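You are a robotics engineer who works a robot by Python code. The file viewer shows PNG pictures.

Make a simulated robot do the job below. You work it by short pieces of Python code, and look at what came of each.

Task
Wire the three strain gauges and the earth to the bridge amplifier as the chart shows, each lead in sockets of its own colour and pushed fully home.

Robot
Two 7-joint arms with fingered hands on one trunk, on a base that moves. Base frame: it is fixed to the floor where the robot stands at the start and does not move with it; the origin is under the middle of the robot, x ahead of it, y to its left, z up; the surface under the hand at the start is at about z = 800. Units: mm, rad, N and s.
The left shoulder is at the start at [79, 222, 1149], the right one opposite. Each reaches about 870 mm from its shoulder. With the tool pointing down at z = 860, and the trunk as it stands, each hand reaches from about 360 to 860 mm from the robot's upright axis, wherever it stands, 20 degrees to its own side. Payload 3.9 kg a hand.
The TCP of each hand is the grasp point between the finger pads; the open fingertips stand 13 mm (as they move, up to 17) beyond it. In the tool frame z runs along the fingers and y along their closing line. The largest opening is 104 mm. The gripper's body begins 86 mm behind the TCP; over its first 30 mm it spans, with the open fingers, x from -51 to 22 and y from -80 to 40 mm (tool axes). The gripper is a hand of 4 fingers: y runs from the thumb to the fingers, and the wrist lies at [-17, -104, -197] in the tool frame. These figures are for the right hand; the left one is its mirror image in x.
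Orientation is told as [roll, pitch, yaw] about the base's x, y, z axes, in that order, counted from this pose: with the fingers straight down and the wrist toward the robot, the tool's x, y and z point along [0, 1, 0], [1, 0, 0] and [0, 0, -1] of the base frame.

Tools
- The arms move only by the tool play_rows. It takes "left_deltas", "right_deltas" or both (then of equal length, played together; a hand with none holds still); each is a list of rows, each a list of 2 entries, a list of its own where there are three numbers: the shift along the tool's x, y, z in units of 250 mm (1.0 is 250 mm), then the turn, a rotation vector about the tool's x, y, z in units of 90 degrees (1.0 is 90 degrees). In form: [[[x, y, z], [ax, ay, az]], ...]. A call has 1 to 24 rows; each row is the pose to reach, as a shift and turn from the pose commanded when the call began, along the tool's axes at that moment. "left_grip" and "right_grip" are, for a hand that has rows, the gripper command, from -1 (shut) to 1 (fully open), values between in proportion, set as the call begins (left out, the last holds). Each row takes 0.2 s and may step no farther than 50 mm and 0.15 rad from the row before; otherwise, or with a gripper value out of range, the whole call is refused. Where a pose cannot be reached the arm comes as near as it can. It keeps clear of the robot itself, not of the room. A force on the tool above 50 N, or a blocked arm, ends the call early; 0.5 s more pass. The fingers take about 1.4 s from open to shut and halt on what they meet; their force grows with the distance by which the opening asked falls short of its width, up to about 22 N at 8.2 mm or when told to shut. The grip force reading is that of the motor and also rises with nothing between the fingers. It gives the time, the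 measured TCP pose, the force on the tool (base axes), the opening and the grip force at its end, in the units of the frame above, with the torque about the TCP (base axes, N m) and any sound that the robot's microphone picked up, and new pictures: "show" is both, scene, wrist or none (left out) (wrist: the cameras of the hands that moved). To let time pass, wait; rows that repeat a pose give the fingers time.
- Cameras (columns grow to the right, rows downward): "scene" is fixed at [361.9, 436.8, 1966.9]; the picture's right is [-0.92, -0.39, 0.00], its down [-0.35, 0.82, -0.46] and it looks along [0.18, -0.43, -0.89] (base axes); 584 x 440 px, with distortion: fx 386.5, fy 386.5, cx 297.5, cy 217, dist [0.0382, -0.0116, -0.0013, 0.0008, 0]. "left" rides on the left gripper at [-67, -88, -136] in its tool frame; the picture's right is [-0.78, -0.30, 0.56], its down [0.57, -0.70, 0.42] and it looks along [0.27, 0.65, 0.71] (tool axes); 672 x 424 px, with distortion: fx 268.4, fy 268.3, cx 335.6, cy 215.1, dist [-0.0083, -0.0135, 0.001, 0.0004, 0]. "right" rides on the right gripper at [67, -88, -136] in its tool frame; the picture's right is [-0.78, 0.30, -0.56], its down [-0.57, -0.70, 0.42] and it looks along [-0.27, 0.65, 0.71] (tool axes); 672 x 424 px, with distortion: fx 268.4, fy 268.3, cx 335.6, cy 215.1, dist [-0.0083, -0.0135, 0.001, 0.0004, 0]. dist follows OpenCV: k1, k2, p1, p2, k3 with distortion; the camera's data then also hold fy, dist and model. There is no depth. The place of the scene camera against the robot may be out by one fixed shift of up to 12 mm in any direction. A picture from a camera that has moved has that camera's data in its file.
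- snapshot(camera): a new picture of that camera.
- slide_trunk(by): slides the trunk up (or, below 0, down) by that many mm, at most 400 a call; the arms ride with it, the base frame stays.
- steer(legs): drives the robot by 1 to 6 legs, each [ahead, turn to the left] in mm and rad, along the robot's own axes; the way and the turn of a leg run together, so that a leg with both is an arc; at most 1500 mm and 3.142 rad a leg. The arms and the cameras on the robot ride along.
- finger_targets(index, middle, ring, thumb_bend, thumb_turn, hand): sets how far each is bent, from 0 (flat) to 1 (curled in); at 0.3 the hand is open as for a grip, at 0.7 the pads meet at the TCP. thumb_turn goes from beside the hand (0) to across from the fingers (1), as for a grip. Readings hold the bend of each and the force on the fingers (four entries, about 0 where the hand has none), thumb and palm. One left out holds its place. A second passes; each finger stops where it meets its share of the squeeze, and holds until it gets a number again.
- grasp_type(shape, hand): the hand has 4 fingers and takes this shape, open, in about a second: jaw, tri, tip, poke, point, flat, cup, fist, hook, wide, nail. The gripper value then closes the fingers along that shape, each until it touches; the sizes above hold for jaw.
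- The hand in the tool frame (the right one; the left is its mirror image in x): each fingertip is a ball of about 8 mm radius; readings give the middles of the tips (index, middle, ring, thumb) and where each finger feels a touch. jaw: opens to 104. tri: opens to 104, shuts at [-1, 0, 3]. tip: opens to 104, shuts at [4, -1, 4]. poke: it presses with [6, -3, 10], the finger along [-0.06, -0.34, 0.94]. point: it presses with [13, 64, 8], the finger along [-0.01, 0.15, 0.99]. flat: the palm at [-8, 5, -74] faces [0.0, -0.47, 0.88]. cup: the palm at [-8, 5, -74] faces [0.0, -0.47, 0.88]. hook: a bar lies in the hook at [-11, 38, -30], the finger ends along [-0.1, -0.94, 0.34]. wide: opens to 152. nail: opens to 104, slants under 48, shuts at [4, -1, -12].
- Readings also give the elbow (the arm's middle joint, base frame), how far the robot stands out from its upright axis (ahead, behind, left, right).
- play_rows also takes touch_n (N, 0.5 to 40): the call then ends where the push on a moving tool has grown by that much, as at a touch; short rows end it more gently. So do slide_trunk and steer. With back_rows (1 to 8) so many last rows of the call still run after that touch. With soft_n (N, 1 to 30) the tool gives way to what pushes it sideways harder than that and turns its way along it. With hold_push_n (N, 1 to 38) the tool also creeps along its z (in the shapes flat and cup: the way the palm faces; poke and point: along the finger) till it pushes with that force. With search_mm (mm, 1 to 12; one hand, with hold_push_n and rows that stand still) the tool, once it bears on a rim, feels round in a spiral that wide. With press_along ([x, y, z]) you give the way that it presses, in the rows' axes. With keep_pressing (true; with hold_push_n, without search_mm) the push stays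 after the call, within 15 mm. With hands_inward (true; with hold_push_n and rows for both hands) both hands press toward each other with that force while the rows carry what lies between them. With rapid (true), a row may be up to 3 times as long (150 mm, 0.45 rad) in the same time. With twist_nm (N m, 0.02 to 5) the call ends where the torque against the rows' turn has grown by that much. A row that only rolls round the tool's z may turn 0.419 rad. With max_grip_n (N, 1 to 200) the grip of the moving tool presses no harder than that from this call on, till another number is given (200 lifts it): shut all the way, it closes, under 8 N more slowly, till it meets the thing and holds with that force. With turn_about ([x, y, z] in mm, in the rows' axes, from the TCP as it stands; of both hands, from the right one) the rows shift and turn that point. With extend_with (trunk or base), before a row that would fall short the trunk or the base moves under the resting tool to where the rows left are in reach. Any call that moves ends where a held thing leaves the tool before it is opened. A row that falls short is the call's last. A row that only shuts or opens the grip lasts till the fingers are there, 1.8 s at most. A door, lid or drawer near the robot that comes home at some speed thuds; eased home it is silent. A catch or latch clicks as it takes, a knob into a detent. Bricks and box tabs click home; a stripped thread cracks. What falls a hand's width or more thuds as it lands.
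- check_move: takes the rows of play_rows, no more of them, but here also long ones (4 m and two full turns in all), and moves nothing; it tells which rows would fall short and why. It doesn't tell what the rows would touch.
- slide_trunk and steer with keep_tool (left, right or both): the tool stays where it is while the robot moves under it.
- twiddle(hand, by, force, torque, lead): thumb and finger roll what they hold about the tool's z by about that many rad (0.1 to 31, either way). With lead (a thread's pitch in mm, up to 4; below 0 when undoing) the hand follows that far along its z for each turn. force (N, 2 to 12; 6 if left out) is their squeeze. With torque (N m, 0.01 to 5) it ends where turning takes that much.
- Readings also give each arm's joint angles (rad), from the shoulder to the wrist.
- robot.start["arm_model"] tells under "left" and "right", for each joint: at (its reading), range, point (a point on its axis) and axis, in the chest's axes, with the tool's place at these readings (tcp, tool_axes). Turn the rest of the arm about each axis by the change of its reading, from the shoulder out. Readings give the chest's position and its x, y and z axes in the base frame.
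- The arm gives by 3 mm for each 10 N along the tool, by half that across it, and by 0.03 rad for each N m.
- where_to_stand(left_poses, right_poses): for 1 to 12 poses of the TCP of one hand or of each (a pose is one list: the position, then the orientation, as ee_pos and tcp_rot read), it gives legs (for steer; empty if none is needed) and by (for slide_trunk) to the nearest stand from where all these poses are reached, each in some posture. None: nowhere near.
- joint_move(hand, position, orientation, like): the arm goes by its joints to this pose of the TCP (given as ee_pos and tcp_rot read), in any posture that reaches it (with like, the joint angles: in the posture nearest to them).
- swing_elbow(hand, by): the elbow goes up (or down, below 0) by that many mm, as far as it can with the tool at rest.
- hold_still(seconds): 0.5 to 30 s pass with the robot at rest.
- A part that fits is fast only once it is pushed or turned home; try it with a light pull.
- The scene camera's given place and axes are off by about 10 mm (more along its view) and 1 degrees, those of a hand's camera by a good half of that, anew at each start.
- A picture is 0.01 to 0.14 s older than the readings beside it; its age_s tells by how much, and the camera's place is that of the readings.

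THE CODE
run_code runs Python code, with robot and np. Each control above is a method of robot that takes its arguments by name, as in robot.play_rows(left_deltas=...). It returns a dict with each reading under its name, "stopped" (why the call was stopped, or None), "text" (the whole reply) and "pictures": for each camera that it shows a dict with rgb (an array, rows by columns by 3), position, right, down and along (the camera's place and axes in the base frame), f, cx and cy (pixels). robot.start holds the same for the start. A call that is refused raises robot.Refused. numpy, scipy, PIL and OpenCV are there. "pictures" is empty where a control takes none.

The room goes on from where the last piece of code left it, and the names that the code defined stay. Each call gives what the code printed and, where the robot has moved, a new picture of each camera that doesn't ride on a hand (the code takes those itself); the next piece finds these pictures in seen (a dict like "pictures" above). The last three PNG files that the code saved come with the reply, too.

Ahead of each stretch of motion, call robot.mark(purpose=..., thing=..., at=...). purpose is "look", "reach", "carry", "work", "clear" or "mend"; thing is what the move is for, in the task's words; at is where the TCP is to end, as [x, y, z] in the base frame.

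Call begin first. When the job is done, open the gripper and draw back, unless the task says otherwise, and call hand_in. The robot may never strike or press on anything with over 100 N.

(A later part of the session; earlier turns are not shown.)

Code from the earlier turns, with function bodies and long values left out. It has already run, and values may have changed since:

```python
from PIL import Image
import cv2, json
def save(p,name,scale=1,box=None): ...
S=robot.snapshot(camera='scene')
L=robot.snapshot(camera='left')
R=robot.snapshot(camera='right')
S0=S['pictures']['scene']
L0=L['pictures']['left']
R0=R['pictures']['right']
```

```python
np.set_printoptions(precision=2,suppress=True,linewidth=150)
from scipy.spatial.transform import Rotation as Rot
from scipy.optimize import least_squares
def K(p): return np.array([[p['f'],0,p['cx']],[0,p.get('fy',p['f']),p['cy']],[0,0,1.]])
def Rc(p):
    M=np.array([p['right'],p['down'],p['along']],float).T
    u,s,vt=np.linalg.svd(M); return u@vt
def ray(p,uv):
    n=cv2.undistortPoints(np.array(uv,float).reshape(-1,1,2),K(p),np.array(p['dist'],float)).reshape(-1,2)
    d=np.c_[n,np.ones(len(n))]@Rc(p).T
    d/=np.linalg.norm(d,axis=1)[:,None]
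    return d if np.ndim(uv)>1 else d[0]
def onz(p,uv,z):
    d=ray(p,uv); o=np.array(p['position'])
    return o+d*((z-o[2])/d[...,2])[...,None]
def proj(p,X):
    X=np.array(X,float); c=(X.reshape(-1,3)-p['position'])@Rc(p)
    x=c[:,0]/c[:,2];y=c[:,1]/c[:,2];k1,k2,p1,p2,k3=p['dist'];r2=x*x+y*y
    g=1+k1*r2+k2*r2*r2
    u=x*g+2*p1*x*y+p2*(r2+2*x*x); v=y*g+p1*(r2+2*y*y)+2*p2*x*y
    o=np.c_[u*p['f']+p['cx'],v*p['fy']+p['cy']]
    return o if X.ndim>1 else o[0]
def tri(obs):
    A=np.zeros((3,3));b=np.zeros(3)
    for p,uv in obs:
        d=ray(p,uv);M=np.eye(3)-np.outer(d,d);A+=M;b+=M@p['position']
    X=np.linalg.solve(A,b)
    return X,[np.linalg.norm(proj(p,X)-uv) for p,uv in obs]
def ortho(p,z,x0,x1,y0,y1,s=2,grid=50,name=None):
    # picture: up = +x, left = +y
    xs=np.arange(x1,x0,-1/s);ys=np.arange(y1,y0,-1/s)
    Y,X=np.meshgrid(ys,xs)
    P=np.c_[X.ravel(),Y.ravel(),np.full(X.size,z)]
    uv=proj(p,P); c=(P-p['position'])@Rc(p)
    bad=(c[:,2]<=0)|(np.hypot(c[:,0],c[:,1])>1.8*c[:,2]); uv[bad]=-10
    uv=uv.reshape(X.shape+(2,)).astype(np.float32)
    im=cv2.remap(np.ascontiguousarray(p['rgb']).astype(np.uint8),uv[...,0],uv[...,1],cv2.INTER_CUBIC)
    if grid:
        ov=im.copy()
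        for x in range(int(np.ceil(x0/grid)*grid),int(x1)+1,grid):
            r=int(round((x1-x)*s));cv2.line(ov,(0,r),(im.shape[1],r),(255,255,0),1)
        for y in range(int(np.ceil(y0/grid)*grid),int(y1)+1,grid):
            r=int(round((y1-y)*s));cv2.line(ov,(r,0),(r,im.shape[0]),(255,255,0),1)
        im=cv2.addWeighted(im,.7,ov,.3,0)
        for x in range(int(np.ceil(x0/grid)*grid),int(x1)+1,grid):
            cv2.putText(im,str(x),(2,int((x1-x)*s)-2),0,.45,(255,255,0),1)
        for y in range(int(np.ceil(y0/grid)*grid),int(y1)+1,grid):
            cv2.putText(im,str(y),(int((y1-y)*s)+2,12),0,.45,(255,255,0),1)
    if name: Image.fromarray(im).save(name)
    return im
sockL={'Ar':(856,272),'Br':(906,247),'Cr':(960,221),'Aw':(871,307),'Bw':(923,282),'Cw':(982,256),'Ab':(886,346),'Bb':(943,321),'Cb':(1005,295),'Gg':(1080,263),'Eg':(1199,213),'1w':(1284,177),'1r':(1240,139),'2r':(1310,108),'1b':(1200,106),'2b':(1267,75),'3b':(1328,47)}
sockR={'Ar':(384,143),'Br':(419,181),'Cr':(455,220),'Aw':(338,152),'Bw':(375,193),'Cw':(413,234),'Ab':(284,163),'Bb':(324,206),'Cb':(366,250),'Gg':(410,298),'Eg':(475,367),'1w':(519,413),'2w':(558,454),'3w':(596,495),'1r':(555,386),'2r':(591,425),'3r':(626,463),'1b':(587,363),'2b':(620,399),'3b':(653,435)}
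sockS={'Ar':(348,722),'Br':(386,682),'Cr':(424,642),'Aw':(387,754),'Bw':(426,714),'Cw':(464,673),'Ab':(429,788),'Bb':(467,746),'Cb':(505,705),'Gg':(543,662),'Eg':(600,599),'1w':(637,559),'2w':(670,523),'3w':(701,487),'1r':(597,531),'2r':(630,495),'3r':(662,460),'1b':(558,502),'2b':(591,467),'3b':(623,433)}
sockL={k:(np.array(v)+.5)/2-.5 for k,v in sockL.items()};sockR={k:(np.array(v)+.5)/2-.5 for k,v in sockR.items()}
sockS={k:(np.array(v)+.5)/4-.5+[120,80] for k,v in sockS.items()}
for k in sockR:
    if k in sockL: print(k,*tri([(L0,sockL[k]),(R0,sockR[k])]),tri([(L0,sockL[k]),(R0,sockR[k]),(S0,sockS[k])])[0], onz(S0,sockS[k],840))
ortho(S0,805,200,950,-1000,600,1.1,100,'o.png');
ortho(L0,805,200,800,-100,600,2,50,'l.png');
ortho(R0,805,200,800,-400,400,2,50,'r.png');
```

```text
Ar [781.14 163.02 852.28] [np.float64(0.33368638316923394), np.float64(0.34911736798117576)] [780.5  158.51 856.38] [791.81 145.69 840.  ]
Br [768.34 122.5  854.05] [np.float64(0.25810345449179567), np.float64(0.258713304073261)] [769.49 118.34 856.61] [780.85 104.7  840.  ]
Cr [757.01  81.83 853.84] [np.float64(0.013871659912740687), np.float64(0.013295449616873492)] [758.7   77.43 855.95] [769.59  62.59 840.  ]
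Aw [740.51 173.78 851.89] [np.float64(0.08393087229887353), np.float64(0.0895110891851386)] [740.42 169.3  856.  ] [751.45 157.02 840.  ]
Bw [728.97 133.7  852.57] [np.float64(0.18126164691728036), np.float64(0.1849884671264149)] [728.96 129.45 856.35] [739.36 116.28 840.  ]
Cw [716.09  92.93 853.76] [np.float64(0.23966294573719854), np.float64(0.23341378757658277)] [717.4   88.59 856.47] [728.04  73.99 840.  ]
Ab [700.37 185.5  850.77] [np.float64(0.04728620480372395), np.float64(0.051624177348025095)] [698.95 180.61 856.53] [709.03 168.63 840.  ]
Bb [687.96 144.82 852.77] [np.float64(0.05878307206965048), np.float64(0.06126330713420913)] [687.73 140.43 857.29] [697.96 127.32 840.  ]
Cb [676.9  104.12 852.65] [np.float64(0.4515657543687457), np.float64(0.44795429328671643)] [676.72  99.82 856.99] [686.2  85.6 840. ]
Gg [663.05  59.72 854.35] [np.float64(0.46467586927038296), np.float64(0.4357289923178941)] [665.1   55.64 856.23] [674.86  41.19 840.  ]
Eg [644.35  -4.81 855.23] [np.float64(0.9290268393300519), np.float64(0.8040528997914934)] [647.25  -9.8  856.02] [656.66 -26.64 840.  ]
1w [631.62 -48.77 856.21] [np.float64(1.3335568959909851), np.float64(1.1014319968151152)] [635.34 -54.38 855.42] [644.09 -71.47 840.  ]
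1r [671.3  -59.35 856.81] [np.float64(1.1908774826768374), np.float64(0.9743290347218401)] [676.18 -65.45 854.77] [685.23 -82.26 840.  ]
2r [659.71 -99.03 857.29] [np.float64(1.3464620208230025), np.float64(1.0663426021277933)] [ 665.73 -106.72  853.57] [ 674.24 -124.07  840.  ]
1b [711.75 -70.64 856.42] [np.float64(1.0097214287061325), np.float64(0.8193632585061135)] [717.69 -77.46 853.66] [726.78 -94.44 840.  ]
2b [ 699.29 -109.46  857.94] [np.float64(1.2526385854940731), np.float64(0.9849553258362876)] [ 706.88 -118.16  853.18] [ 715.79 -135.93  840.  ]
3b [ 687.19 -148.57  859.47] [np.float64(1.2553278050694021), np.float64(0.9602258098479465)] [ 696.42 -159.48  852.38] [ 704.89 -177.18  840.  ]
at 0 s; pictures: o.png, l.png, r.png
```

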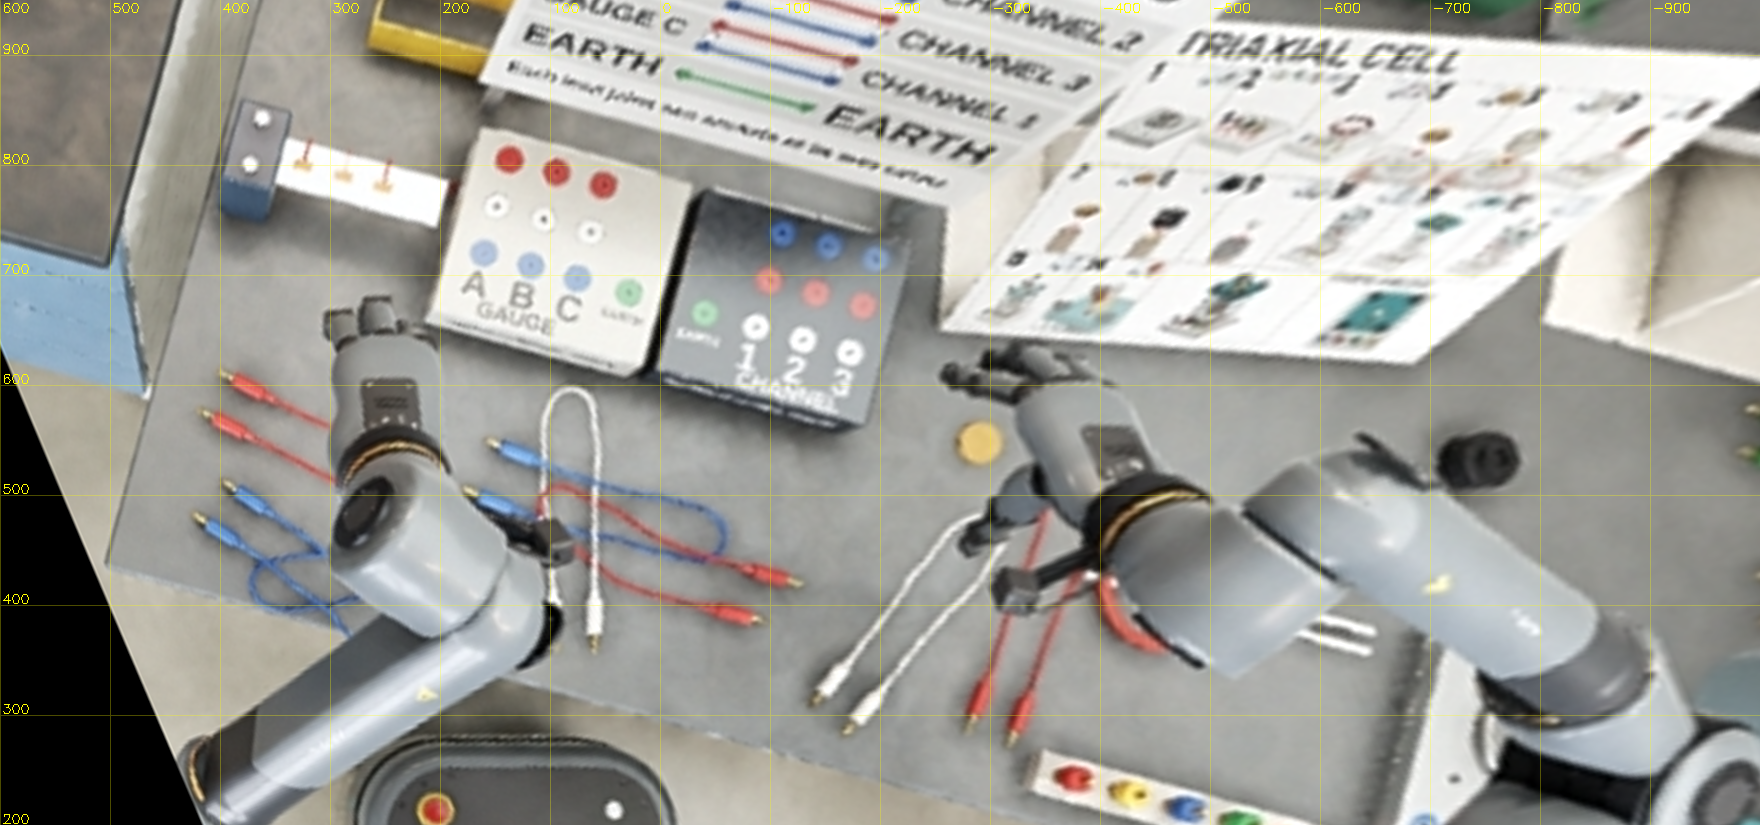

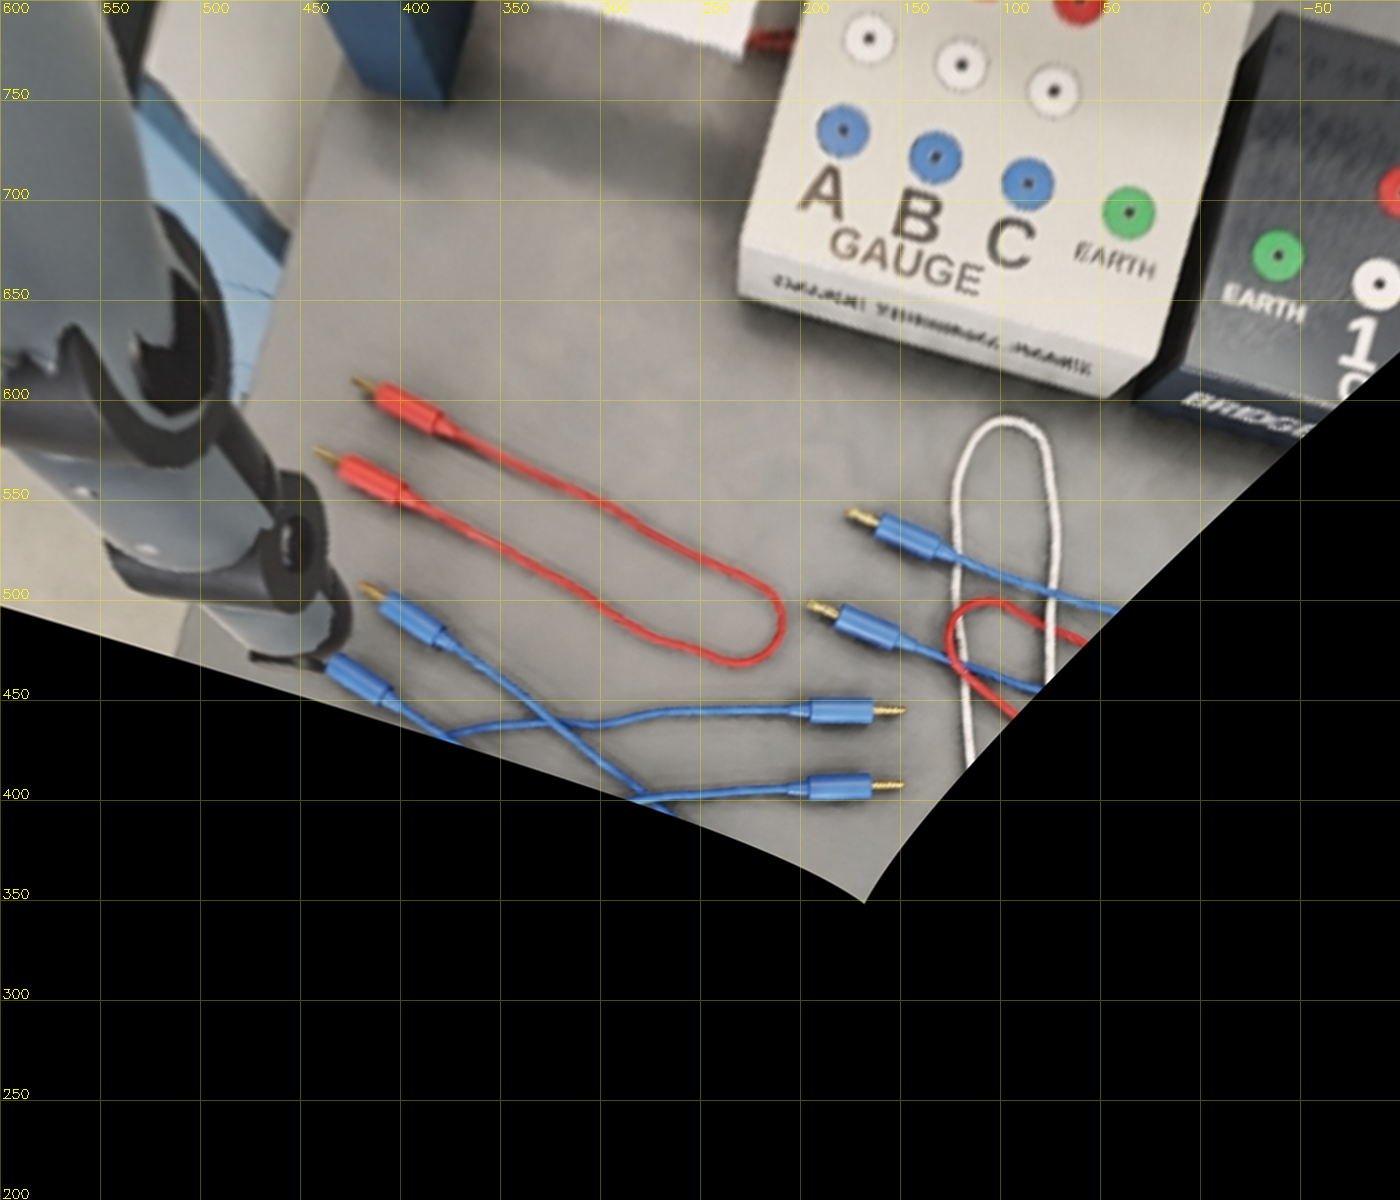

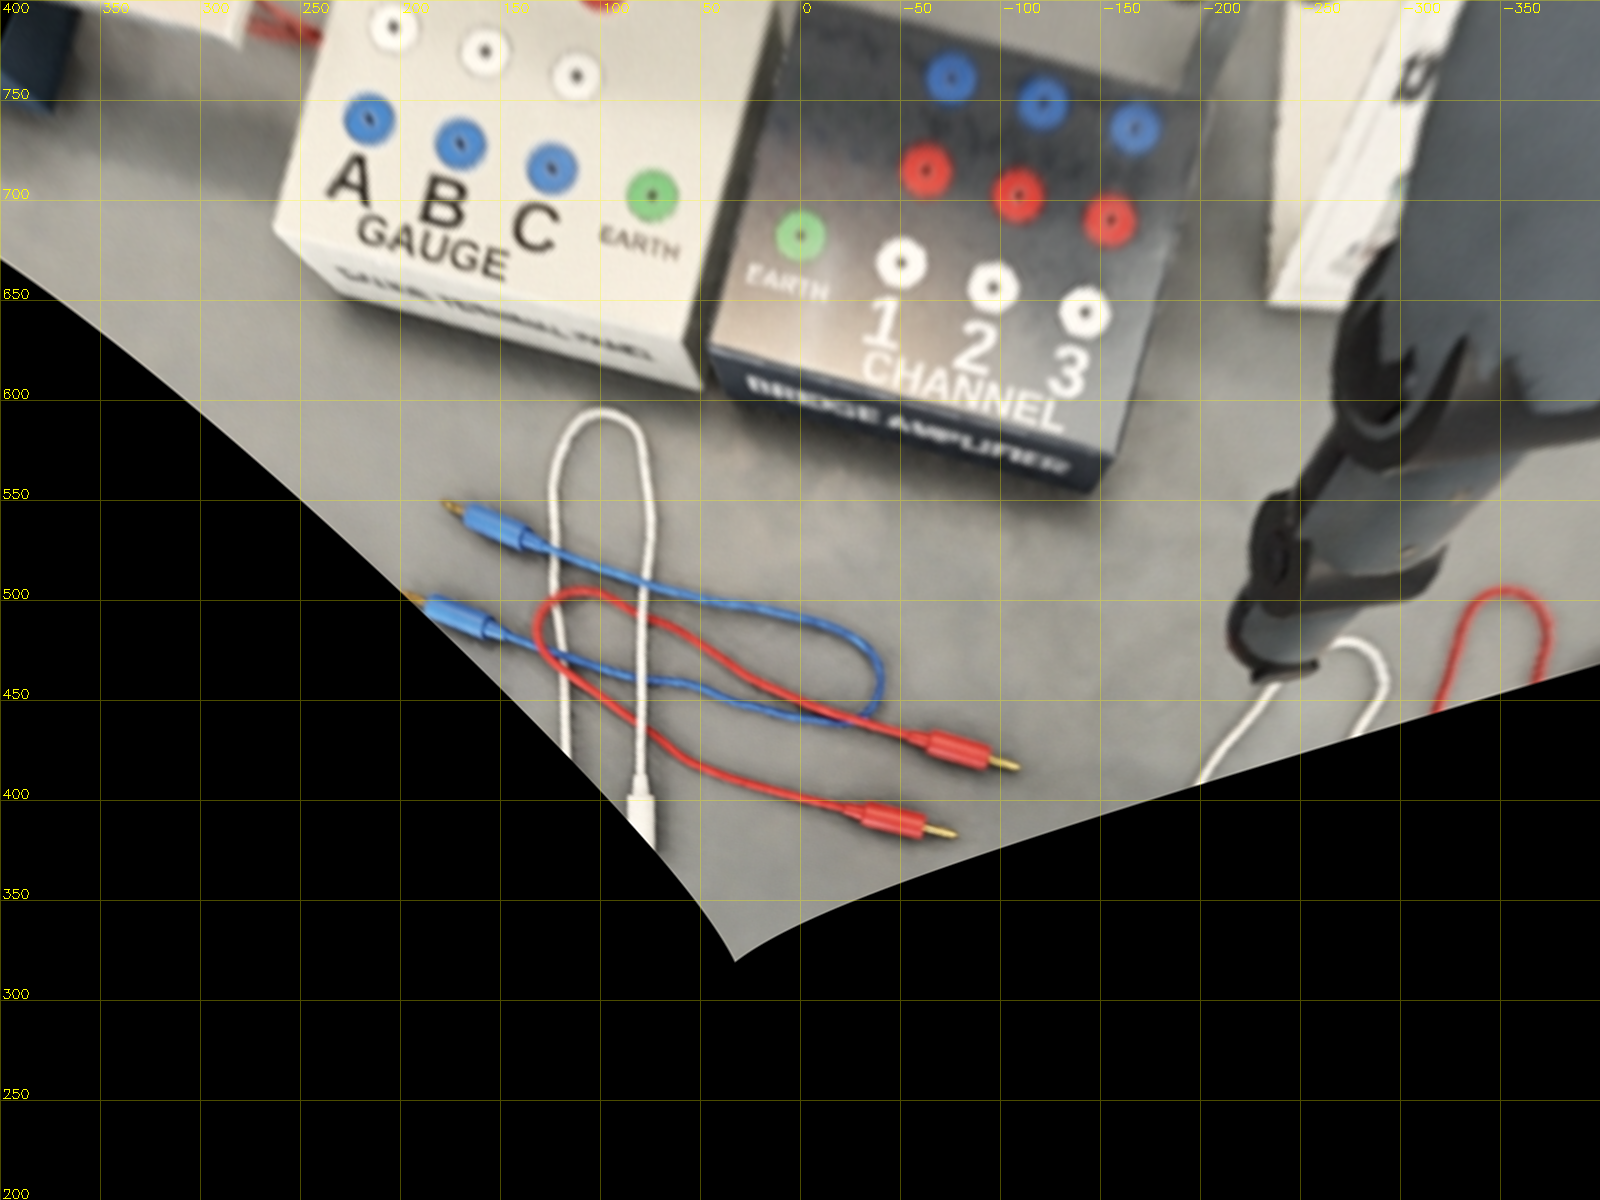

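```python
import time
h2=lambda u,v:(np.array([u,v])+.5)/2-.5
s4=lambda u,v:(np.array([u,v])+.5)/4-.5+[120,80]
print('chart BL',tri([(L0,h2(787,245)),(R0,h2(403,73)),(S0,s4(250,718))]))
print('chart TR',tri([(R0,h2(1090,183)),(S0,s4(537,72))]))
print('box FL bottom',tri([(L0,h2(887,447)),(R0,h2(172,197))]))
print('box FL top',tri([(L0,h2(872,420)),(R0,h2(169,150))]))
print('box FR top',tri([(L0,h2(1179,306)),(R0,h2(366,360))]))
print('box BR top',tri([(L0,h2(1053,157)),(R0,h2(532,278))]))
print('box BL top',tri([(L0,h2(818,273)),(R0,h2(394,114))]))
print('blue pin',tri([(L0,h2(1050,521)),(R0,h2(107,328))]))
print('triax corner',tri([(R0,h2(682,543)),(S0,s4(715,405))]))
print('triax corner R',tri([(R0,h2(975,765)),(S0,s4(912,80))]))
ortho(S0,805,-100,800,-1500,-300,1.3,100,'o.png');
AM=robot.start['arm_model']
R_def=np.array([[0,1,0],[1,0,0],[0,0,-1.]]).T
def rpy2R(r): return Rot.from_euler('xyz',r).as_matrix()@R_def
def R2rpy(R): return Rot.from_matrix(R@R_def.T).as_euler('xyz')
def rodr(a,t):
    c,s=np.cos(t),np.sin(t);x,y,z=a;C=1-c
    return np.array([[c+x*x*C,x*y*C-z*s,x*z*C+y*s],[y*x*C+z*s,c+y*y*C,y*z*C-x*s],[z*x*C-y*s,z*y*C+x*s,c+z*z*C]])
ARM={}
for h in AM:
    m=AM[h];ax=np.array(m['axis']);ax/=np.linalg.norm(ax,axis=1)[:,None]
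    T=np.array(m['tool_axes']).T;u,s,vt=np.linalg.svd(T)
    ARM[h]=dict(at=np.array(m['at']),rng=np.array(m['range']),pt=np.array(m['point']),ax=ax,tcp=np.array(m['tcp']),T=u@vt)
def fk(h,q):
    m=ARM[h];R=np.eye(3);t=np.zeros(3);P=[];A=[]
    for i in range(7):
        P.append(R@m['pt'][i]+t);A.append(R@m['ax'][i])
        Ri=rodr(m['ax'][i],q[i]-m['at'][i]);t=R@(m['pt'][i]-Ri@m['pt'][i])+t;R=R@Ri
    return R@m['tcp']+t,R@m['T'],np.array(P),np.array(A)
def ik(h,p,R,q0,it=60,margin=.06,mid=0.0):
    m=ARM[h];q=np.array(q0,float);lo=m['rng'][:,0]+margin;hi=m['rng'][:,1]-margin
    for k in range(it):
        pp,RR,P,A=fk(h,q)
        e=np.r_[(p-pp)/300,Rot.from_matrix(R@RR.T).as_rotvec()]
        n=np.linalg.norm(e)
        if n<5e-4 and (mid==0 or k>12):break
        if n>.4:e*=.4/n
        J=np.r_[np.cross(A,pp-P).T/300,A.T]
        w=np.ones(7)
        for rep in range(2):
            Jw=J*w;Ji=Jw.T@np.linalg.inv(Jw@Jw.T+1e-3*np.eye(6));dq=w*(Ji@e)
            if mid and k<12:
                g=-mid*((q-(lo+hi)/2)/((hi-lo)/2))**3; dq+=w*((np.eye(7)-Ji@Jw)@g)
            b=((q+dq<lo)&(dq<0))|((q+dq>hi)&(dq>0))
            if not b.any():break
            if rep==0: w=np.where(b&((q<=lo+1e-6)|(q>=hi-1e-6)),0,1.)
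        q=np.clip(q+dq,lo,hi)
    pp,RR,P,A=fk(h,q)
    return q,np.linalg.norm(p-pp)+300*np.linalg.norm(Rot.from_matrix(R@RR.T).as_rotvec()),P
for h in ARM:
    pp,RR,P,A=fk(h,ARM[h]['at']);print(h,(P-pp)@RR, A@RR, np.linalg.norm(np.diff(P,axis=0),axis=1))
```

```text
chart BL (array([841.56, 188.76, 876.77]), [np.float64(2.728739101793553), np.float64(2.696716564955257), np.float64(2.910158438570259)])
chart TR (array([ 778.99, -232.64, 1172.37]), [np.float64(3.658741635929367), np.float64(1.4549324614481363)])
box FL bottom (array([651.27, 229.26, 807.02]), [np.float64(0.35343552272839557), np.float64(0.41239728479140564)])
box FL top (array([652.17, 227.49, 850.52]), [np.float64(0.1477574396065693), np.float64(0.1721045175035946)])
box FR top (array([600.06,  49.29, 854.99]), [np.float64(0.9374140697013895), np.float64(0.8675803479664964)])
box BR top (array([753.29,   6.63, 856.22]), [np.float64(0.8968192588418147), np.float64(0.789505171394995)])
box BL top (array([822.34, 184.01, 844.2 ]), [np.float64(1.6531001602033217), np.float64(1.7554756234068631)])
blue pin (array([546.29, 176.7 , 808.02]), [np.float64(2.082337659939607), np.float64(2.335150254065533)])
triax corner (array([ 645.78, -236.27,  820.46]), [np.float64(4.650007598384879), np.float64(2.3640314521736876)])
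triax corner R (array([ 629.48, -701.41,  785.18]), [np.float64(2.7774392057423065), np.float64(1.3065253512483543)])
left [[-154.23 -451.83  -71.17]
 [ -85.34 -443.08  -72.96]
 [ -11.16 -416.61  -36.46]
 [ 158.86 -328.27   35.15]
 [ 110.2  -250.31  -30.66]
 [  16.8  -104.41 -196.49]
 [  16.87  -71.3  -152.59]] [[-0.96 -0.    0.3 ]
 [-0.13  0.91 -0.4 ]
 [-0.85 -0.31 -0.42]
 [-0.51  0.35  0.79]
 [ 0.61 -0.5   0.62]
 [-0.78 -0.5   0.37]
 [ 0.   -0.6  -0.8 ]] [ 69.47  86.8  204.55 113.03 239.81  54.98]
right [[ -47.57 -423.98  -91.62]
 [-113.47 -405.18 -103.41]
 [-183.37 -353.79 -101.59]
 [-330.29 -211.6  -108.53]
 [-248.5  -145.68 -150.42]
 [ -16.81 -104.44 -196.53]
 [ -16.81  -71.36 -152.62]] [[-0.96 -0.   -0.3 ]
 [-0.27 -0.4   0.88]
 [-0.81  0.59  0.02]
 [-0.24 -0.29 -0.93]
 [ 0.87  0.36 -0.34]
 [ 0.49 -0.69  0.52]
 [ 0.    0.6   0.8 ]] [ 69.54  86.78 204.57 113.09 239.81  54.98]
at 0 s; pictures: o.png
```

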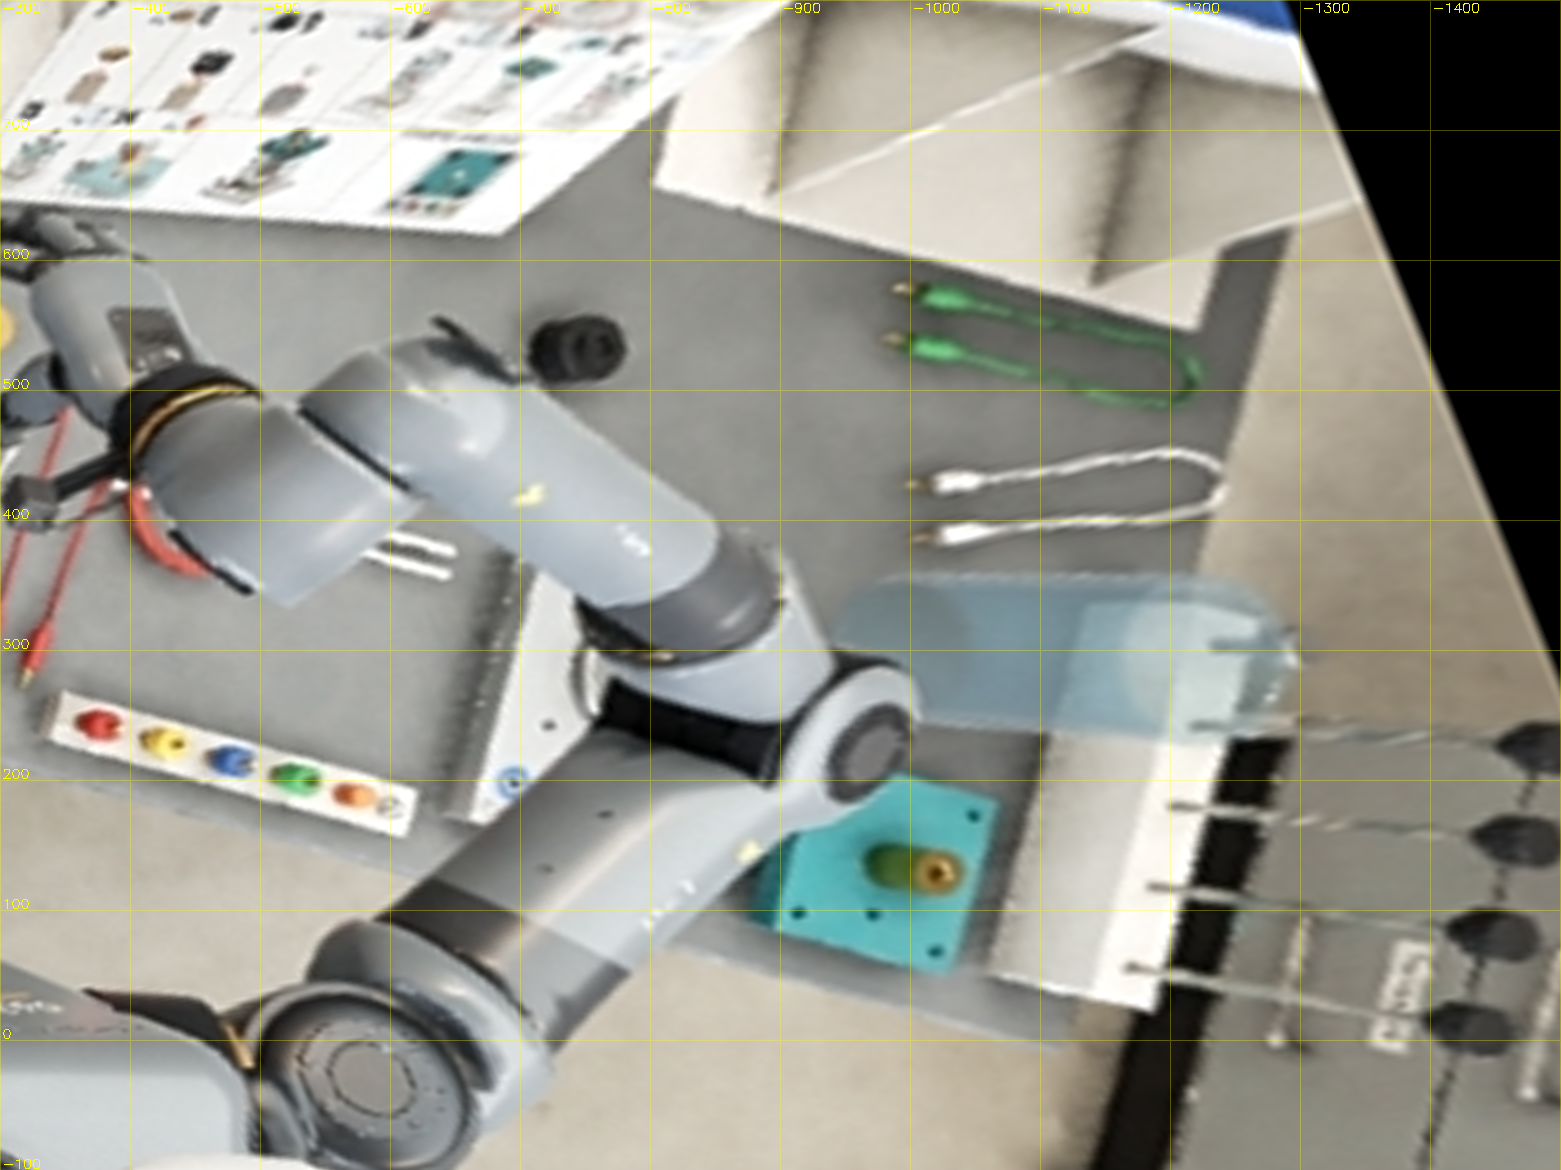

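```python
D=np.deg2rad
SG={'right':1,'left':-1}
def hv(a): return np.array([np.cos(D(a)),np.sin(D(a)),0])
UP=np.array([0,0,1.])
def atool(h,th): return np.array([-SG[h]*np.cos(D(th)),0,np.sin(D(th))])
def Rfrom(h,th,a,y):
    at=atool(h,th);yt=np.array([0,1.,0])
    return np.c_[a,y,np.cross(a,y)]@np.c_[at,yt,np.cross(at,yt)].T
def Rpick(h,phi,th=55): return Rfrom(h,th,hv(phi),hv(phi+90*SG[h]))
def Rins(h,beta,th=55): return Rfrom(h,th,-UP,hv(beta))
rng=np.random.default_rng(0)
def tochest(p,R,st):
    x,y,hd,z=st;Rb=rodr(UP,D(hd));return Rb.T@(np.array(p,float)-[x,y,z]),Rb.T@R
def sols(h,p,R,st,n=10):
    pc,Rc_=tochest(p,R,st);m=ARM[h];out=[]
    w=pc+Rc_@np.array([-17*SG[h],-104.4,-196.5])
    if np.linalg.norm(w-m['pt'][1])>625: return out
    for i in range(n):
        q0=m['at'].copy()
        if i: q0=rng.uniform(m['rng'][:,0],m['rng'][:,1])*.8; q0[:4]=m['at'][:4]+rng.normal(0,.4,4); q0=np.clip(q0,m['rng'][:,0]+.1,m['rng'][:,1]-.1)
        q,e,P=ik(h,pc,Rc_,q0,40)
        if e<1:
            el=P[3]
            if np.hypot(el[0],el[1])<230 or np.hypot(P[5][0],P[5][1])<220: continue
            if min(el[2],P[5][2])+st[3]<900: continue
            out.append(q)
            if len(out)>=1: break
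    return out
t=time.time()
for st in [(0,0,0,1146),(0,0,0,1300)]:
  for nm,p in [('R1',(580,400,812)),('B1',(470,400,812)),('B2',(425,180,812)),('B3',(510,160,812)),('W1',(385,95,812)),('R2',(410,-60,812)),('W2',(320,-180,812)),('R3',(305,-310,812))]:
    for h in ('left','right'):
        print(st[3],nm,h,[a for a in range(-180,180,15) if sols(h,p,Rpick(h,a),st,5)])
print(time.time()-t)
```

```text
1146 R1 left [-30, -15, 0, 15, 30, 45, 60, 75, 90, 105, 120, 135, 150]
1146 R1 right []
1146 B1 left [-180, -165, -75, -60, -45, -30, -15, 0, 15, 30, 45, 60, 75, 90, 105, 120, 135, 150, 165]
1146 B1 right [15, 30, 45]
1146 B2 left [-180, -165, -150, -135, -120, -105, -90, -75, -60, -45, -30, -15, 0, 15, 60, 75, 90, 105, 120, 135, 150, 165]
1146 B2 right [-60, -45, -30, -15, 0, 15, 30, 45, 60, 75, 90, 105]
1146 B3 left [-105, -90, -75, -60, -45, -30, -15, 0, 15, 30, 45, 60, 75, 90, 105, 120, 135, 150, 165]
1146 B3 right [-60, -45, -30, -15, 0, 15, 30, 45, 60, 75, 90]
1146 W1 left [-180, -165, -150, -135, -120, -105, -90, -75, -60, -45, -30, -15, 0, 15, 30, 75, 90, 120, 135, 150, 165]
1146 W1 right [-90, -75, -60, -45, 0, 15, 30, 45, 60, 75, 90, 105, 120, 135, 150]
1146 R2 left [-135, -120, -105, -90, -75, -60, -45, -30, -15, 30, 75, 90, 105, 120]
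1146 R2 right [-180, -165, -150, -135, -120, -105, -90, -75, -60, -45, -30, -15, 0, 15, 30, 45, 60, 75, 90, 105, 120, 135, 150, 165]
1146 W2 left [-135, -120, -105, -90, -60, -45, -30, 45]
1146 W2 right [-180, -165, -150, -135, -120, -105, -15, 0, 15, 30, 45, 60, 75, 90, 105, 120, 135, 150, 165]
1146 R3 left [-105, -90, -75, -60, -45, -30, -15]
1146 R3 right [-180, -165, -150, -135, -120, -105, -90, -60, -45, -15, 0, 15, 30, 45, 60, 75, 90, 105, 120, 135, 150, 165]
1300 R1 left [-15, 0, 15, 30, 45, 60, 75, 90, 105, 120]
1300 R1 right []
1300 B1 left [-45, -30, -15, 0, 15, 30, 45, 60, 75, 90, 105, 120, 135, 150]
1300 B1 right []
1300 B2 left [-105, -90, -75, -60, -45, -30, -15, 0, 15, 30, 45, 60, 75, 90, 105, 120, 135, 150, 165]
1300 B2 right [-30, -15, 0, 15, 30, 45, 60, 75]
1300 B3 left [-75, -60, -45, -30, -15, 0, 15, 30, 45, 60, 75, 90, 105, 120]
1300 B3 right [-45, -30, -15, 0, 15, 30, 45, 60]
1300 W1 left [-135, -120, -105, -90, -75, -60, -45, -30, -15, 0, 15, 30, 90, 105, 120, 135, 150, 165]
1300 W1 right [-60, -45, 0, 15, 30, 45, 60, 75, 90, 105]
1300 R2 left [-105, -90, -75, -60, -45, -30, -15, 0, 15, 30, 45, 60]
1300 R2 right [-135, -120, -105, -90, -75, -60, -45, -15, 0, 15, 30, 45, 60, 75, 90, 105, 120]
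1300 W2 left [-105, -90, -75, -60, -45, -30]
1300 W2 right [-180, -165, -150, -135, -120, -105, -30, -15, 0, 15, 30, 45, 60, 75, 90, 105, 120, 135, 150, 165]
1300 R3 left [-90, -75, -60, -45, -15]
1300 R3 right [-180, -165, -150, -135, -120, -105, -90, -75, -60, -45, -30, -15, 0, 15, 30, 45, 60, 75, 90, 105, 120, 135, 150, 165]
4.998786926269531
at 0 s; pictures: none, as the robot has not moved
```

```python
BY=-15.8
U=hv(BY);V=hv(BY+90)
SK0={k:(tri([(L0,sockL[k]),(R0,sockR[k])])[0] if k in sockL else onz(R0,sockR[k],856)) for k in sockR}
for k,v in SK0.items(): print(k,round(v@U,1),round(v@V,1),end=' | ')
print()
for st in [(0,0,0,1146),(0,0,0,1080),(0,0,-16,1146),(60,130,-16,1146),(110,120,-16,1146)]:
  print(st)
  for k in ['Ar','Cr','Ab','Gg','1b','3b','1w','3w']:
    p=SK0[k]+[0,0,35]
    print('  ',k,*[ (h[0],[a for a in range(-150,151,15) if sols(h,p,Rins(h,a+BY),st,5)]) for h in ('left','right')])
```

```text
Ar 707.2 369.5 | Br 706.0 327.1 | Cr 706.1 284.9 | Aw 665.2 368.8 | Bw 665.0 327.1 | Cw 663.7 284.4 | Ab 623.4 369.2 | Bb 622.5 326.7 | Cb 623.0 284.5 | Gg 621.7 238.0 | Eg 621.3 170.8 | 1w 621.0 125.1 | 2w 623.7 84.1 | 3w 623.7 42.7 | 1r 662.1 125.7 | 2r 661.7 84.3 | 3r 665.1 43.5 | 1b 704.1 125.8 | 2b 702.7 85.1 | 3b 701.7 44.2 | 
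(0, 0, 0, 1146)
   Ar ('l', [15, 30, 45, 60, 75, 90, 105]) ('r', [])
   Cr ('l', [0, 15, 30, 45, 60, 75, 90, 105]) ('r', [-45, -30, -15, 0, 15])
   Ab ('l', [-15, 0, 15, 30, 45, 60, 75, 90, 105, 120, 135]) ('r', [-30, -15, 0, 15, 30])
   Gg ('l', [-30, -15, 0, 15, 30, 45, 60, 75, 90, 105, 120, 135]) ('r', [-75, -60, -45, -30, -15, 0, 15, 30, 45, 60])
   1b ('l', [0, 15, 30, 45, 60, 75, 90]) ('r', [-90, -75, -60, -45, -30, -15, 0, 15, 30, 45])
   3b ('l', [0, 15, 30, 45, 60, 75]) ('r', [-105, -90, -75, -60, -45, -30, -15, 0, 15, 30, 45])
   1w ('l', [-30, -15, 0, 15, 30, 45, 60, 75, 90, 105, 120]) ('r', [-105, -90, -75, -60, -45, -30, -15, 0, 15, 30, 45, 60, 75])
   3w ('l', [-30, -15, 0, 15, 30, 45, 60, 75, 90, 105]) ('r', [-135, -120, -105, -90, -75, -60, -45, -30, -15, 0, 15, 30, 45, 60, 75])
(0, 0, 0, 1080)
   Ar ('l', [15, 30, 45, 60, 75, 90, 105]) ('r', [])
   Cr ('l', [0, 15, 30, 45, 60, 75, 90, 105]) ('r', [-45, -30, -15, 0, 15, 30])
   Ab ('l', [-15, 0, 15, 30, 45, 60, 75, 90, 105, 120, 135]) ('r', [-30, -15, 0, 15, 30])
   Gg ('l', [-30, -15, 0, 15, 30, 45, 60, 75, 90, 105, 120, 135]) ('r', [-75, -60, -45, -30, -15, 0, 15, 30, 45, 60])
   1b ('l', [-15, 0, 15, 30, 45, 60, 75, 90]) ('r', [-90, -75, -60, -45, -30, -15, 0, 15, 30, 45])
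   3b ('l', [-15, 0, 15, 30, 45, 60, 75]) ('r', [-105, -90, -75, -60, -45, -30, -15, 0, 15, 30, 45, 60])
   1w ('l', [-30, -15, 0, 15, 30, 45, 60, 75]) ('r', [-105, -90, -75, -60, -45, -30, -15, 0, 15, 30, 45, 60, 75])
   3w ('l', [-30, -15, 0, 15, 30, 45, 60, 75, 90, 105]) ('r', [-135, -120, -105, -90, -75, -60, -45, -30, -15, 0, 15, 30, 45, 60, 75, 90])
(0, 0, -16, 1146)
   Ar ('l', [0, 15, 30, 45, 60, 75, 90, 105, 120, 135]) ('r', [])
   Cr ('l', [-15, 0, 15, 30, 45, 60, 75, 90, 105, 120]) ('r', [])
   Ab ('l', [-30, -15, 0, 15, 30, 45, 60, 75, 90, 105, 120, 135, 150]) ('r', [])
   Gg ('l', [-45, -30, -15, 0, 15, 30, 45, 60, 75, 90, 105, 120, 135, 150]) ('r', [-60, -45, -30, -15, 0, 15, 30])
   1b ('l', [-30, -15, 0, 15, 30, 45, 60, 75, 90, 105]) ('r', [-60, -45, -30, -15, 0, 15])
   3b ('l', [-30, -15, 0, 15, 30, 45, 60, 75, 90, 105]) ('r', [-90, -75, -60, -45, -30, -15, 0, 15, 30])
   1w ('l', [-60, -45, -30, -15, 0, 15, 30, 45, 60, 75, 90, 105, 120]) ('r', [-90, -75, -60, -45, -30, -15, 0, 15, 30, 45])
   3w ('l', [-60, -45, -30, -15, 0, 15, 30, 45, 60, 75, 90, 105, 120]) ('r', [-105, -90, -75, -60, -45, -30, -15, 0, 15, 30, 45, 60])
(60, 130, -16, 1146)
   Ar ('l', [-30, -15, 0, 15, 30, 45, 60, 75, 90, 105, 120, 135]) ('r', [-45, -30, -15, 0, 15])
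   Cr ('l', [-30, -15, 0, 15, 30, 45, 60, 75, 90, 105, 120]) ('r', [-60, -45, -30, -15, 0, 15, 30])
   Ab ('l', [-60, -45, -30, -15, 0, 15, 30, 45, 60, 75, 90, 120, 135, 150]) ('r', [-60, -45, -30, -15, 0, 15, 30, 45])
   Gg ('l', [-75, -60, -45, -30, -15, 0, 15, 30, 45, 60, 75, 90, 105, 120, 135]) ('r', [-105, -90, -75, -60, -45, -30, -15, 0, 15, 30, 45, 60])
   1b ('l', [-30, -15, 0, 15, 30, 45, 60, 75, 90]) ('r', [-105, -90, -75, -60, -45, -30, -15, 0, 15, 30, 45])
   3b ('l', [-30, -15, 0, 15, 30, 45, 60, 75]) ('r', [-120, -105, -90, -75, -60, -45, -30, -15, 0, 15, 30, 45])
   1w ('l', [-60, -45, -30, -15, 0, 15, 30, 45, 60, 75, 90, 105, 120]) ('r', [-120, -105, -90, -75, -60, -45, -30, -15, 0, 15, 30, 45, 60, 75])
   3w ('l', [-60, -45, -30, -15, 0, 15, 30, 45, 60, 75, 90]) ('r', [-150, -135, -120, -105, -90, -75, -60, -45, -30, -15, 0, 15, 30, 45, 60, 75])
(110, 120, -16, 1146)
   Ar ('l', [-45, -30, -15, 0, 15, 30, 45, 60, 75, 90, 105, 120, 135]) ('r', [-60, -45, -30, -15, 0, 15, 30])
   Cr ('l', [-60, -45, -30, -15, 0, 15, 30, 45, 60, 75, 90, 105, 120, 135]) ('r', [-75, -60, -45, -30, -15, 0, 15, 30, 45])
   Ab ('l', [-90, -75, -60, -45, -30, -15, 0, 15, 30, 45, 60, 75, 90, 105, 135, 150]) ('r', [-75, -60, -45, -30, -15, 0, 15, 30, 45, 60])
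   Gg ('l', [-90, -75, -60, -45, -30, -15, 0, 15, 30, 45, 60, 75, 105, 135, 150]) ('r', [-105, -90, -75, -60, -45, -30, -15, 0, 15, 30, 45, 60, 75])
   1b ('l', [-60, -45, -30, -15, 0, 15, 30, 45, 60, 75, 90, 105]) ('r', [-120, -105, -90, -75, -60, -45, -30, -15, 0, 15, 30, 45, 60])
   3b ('l', [-45, -30, -15, 0, 15, 30, 45, 60, 75, 90]) ('r', [-135, -120, -105, -90, -75, -60, -45, -30, -15, 0, 15, 30, 45, 60])
   1w ('l', [-90, -75, -60, -45, -30, -15, 0, 15, 30, 45, 60, 75, 90, 105, 120]) ('r', [-150, -135, -120, -105, -90, -75, -60, -45, -30, -15, 0, 15, 30, 45, 60, 75, 90])
   3w ('l', [-75, -60, -45, -30, -15, 0, 15, 30, 45, 60, 75, 90, 105]) ('r', [-150, -135, -120, -105, -90, -75, -60, -45, -30, -15, 0, 15, 30, 45, 60, 75, 90, 105])
at 0 s; pictures: none, as the robot has not moved
```

```python
save(R0,'r.png',8,(0,160,190,350))
save(L0,'l.png',8,(510,185,672,335))
save(L0,'s.png',6,(370,330,620,424))
```

```text
at 0 s; pictures: r.png, l.png, s.png
```

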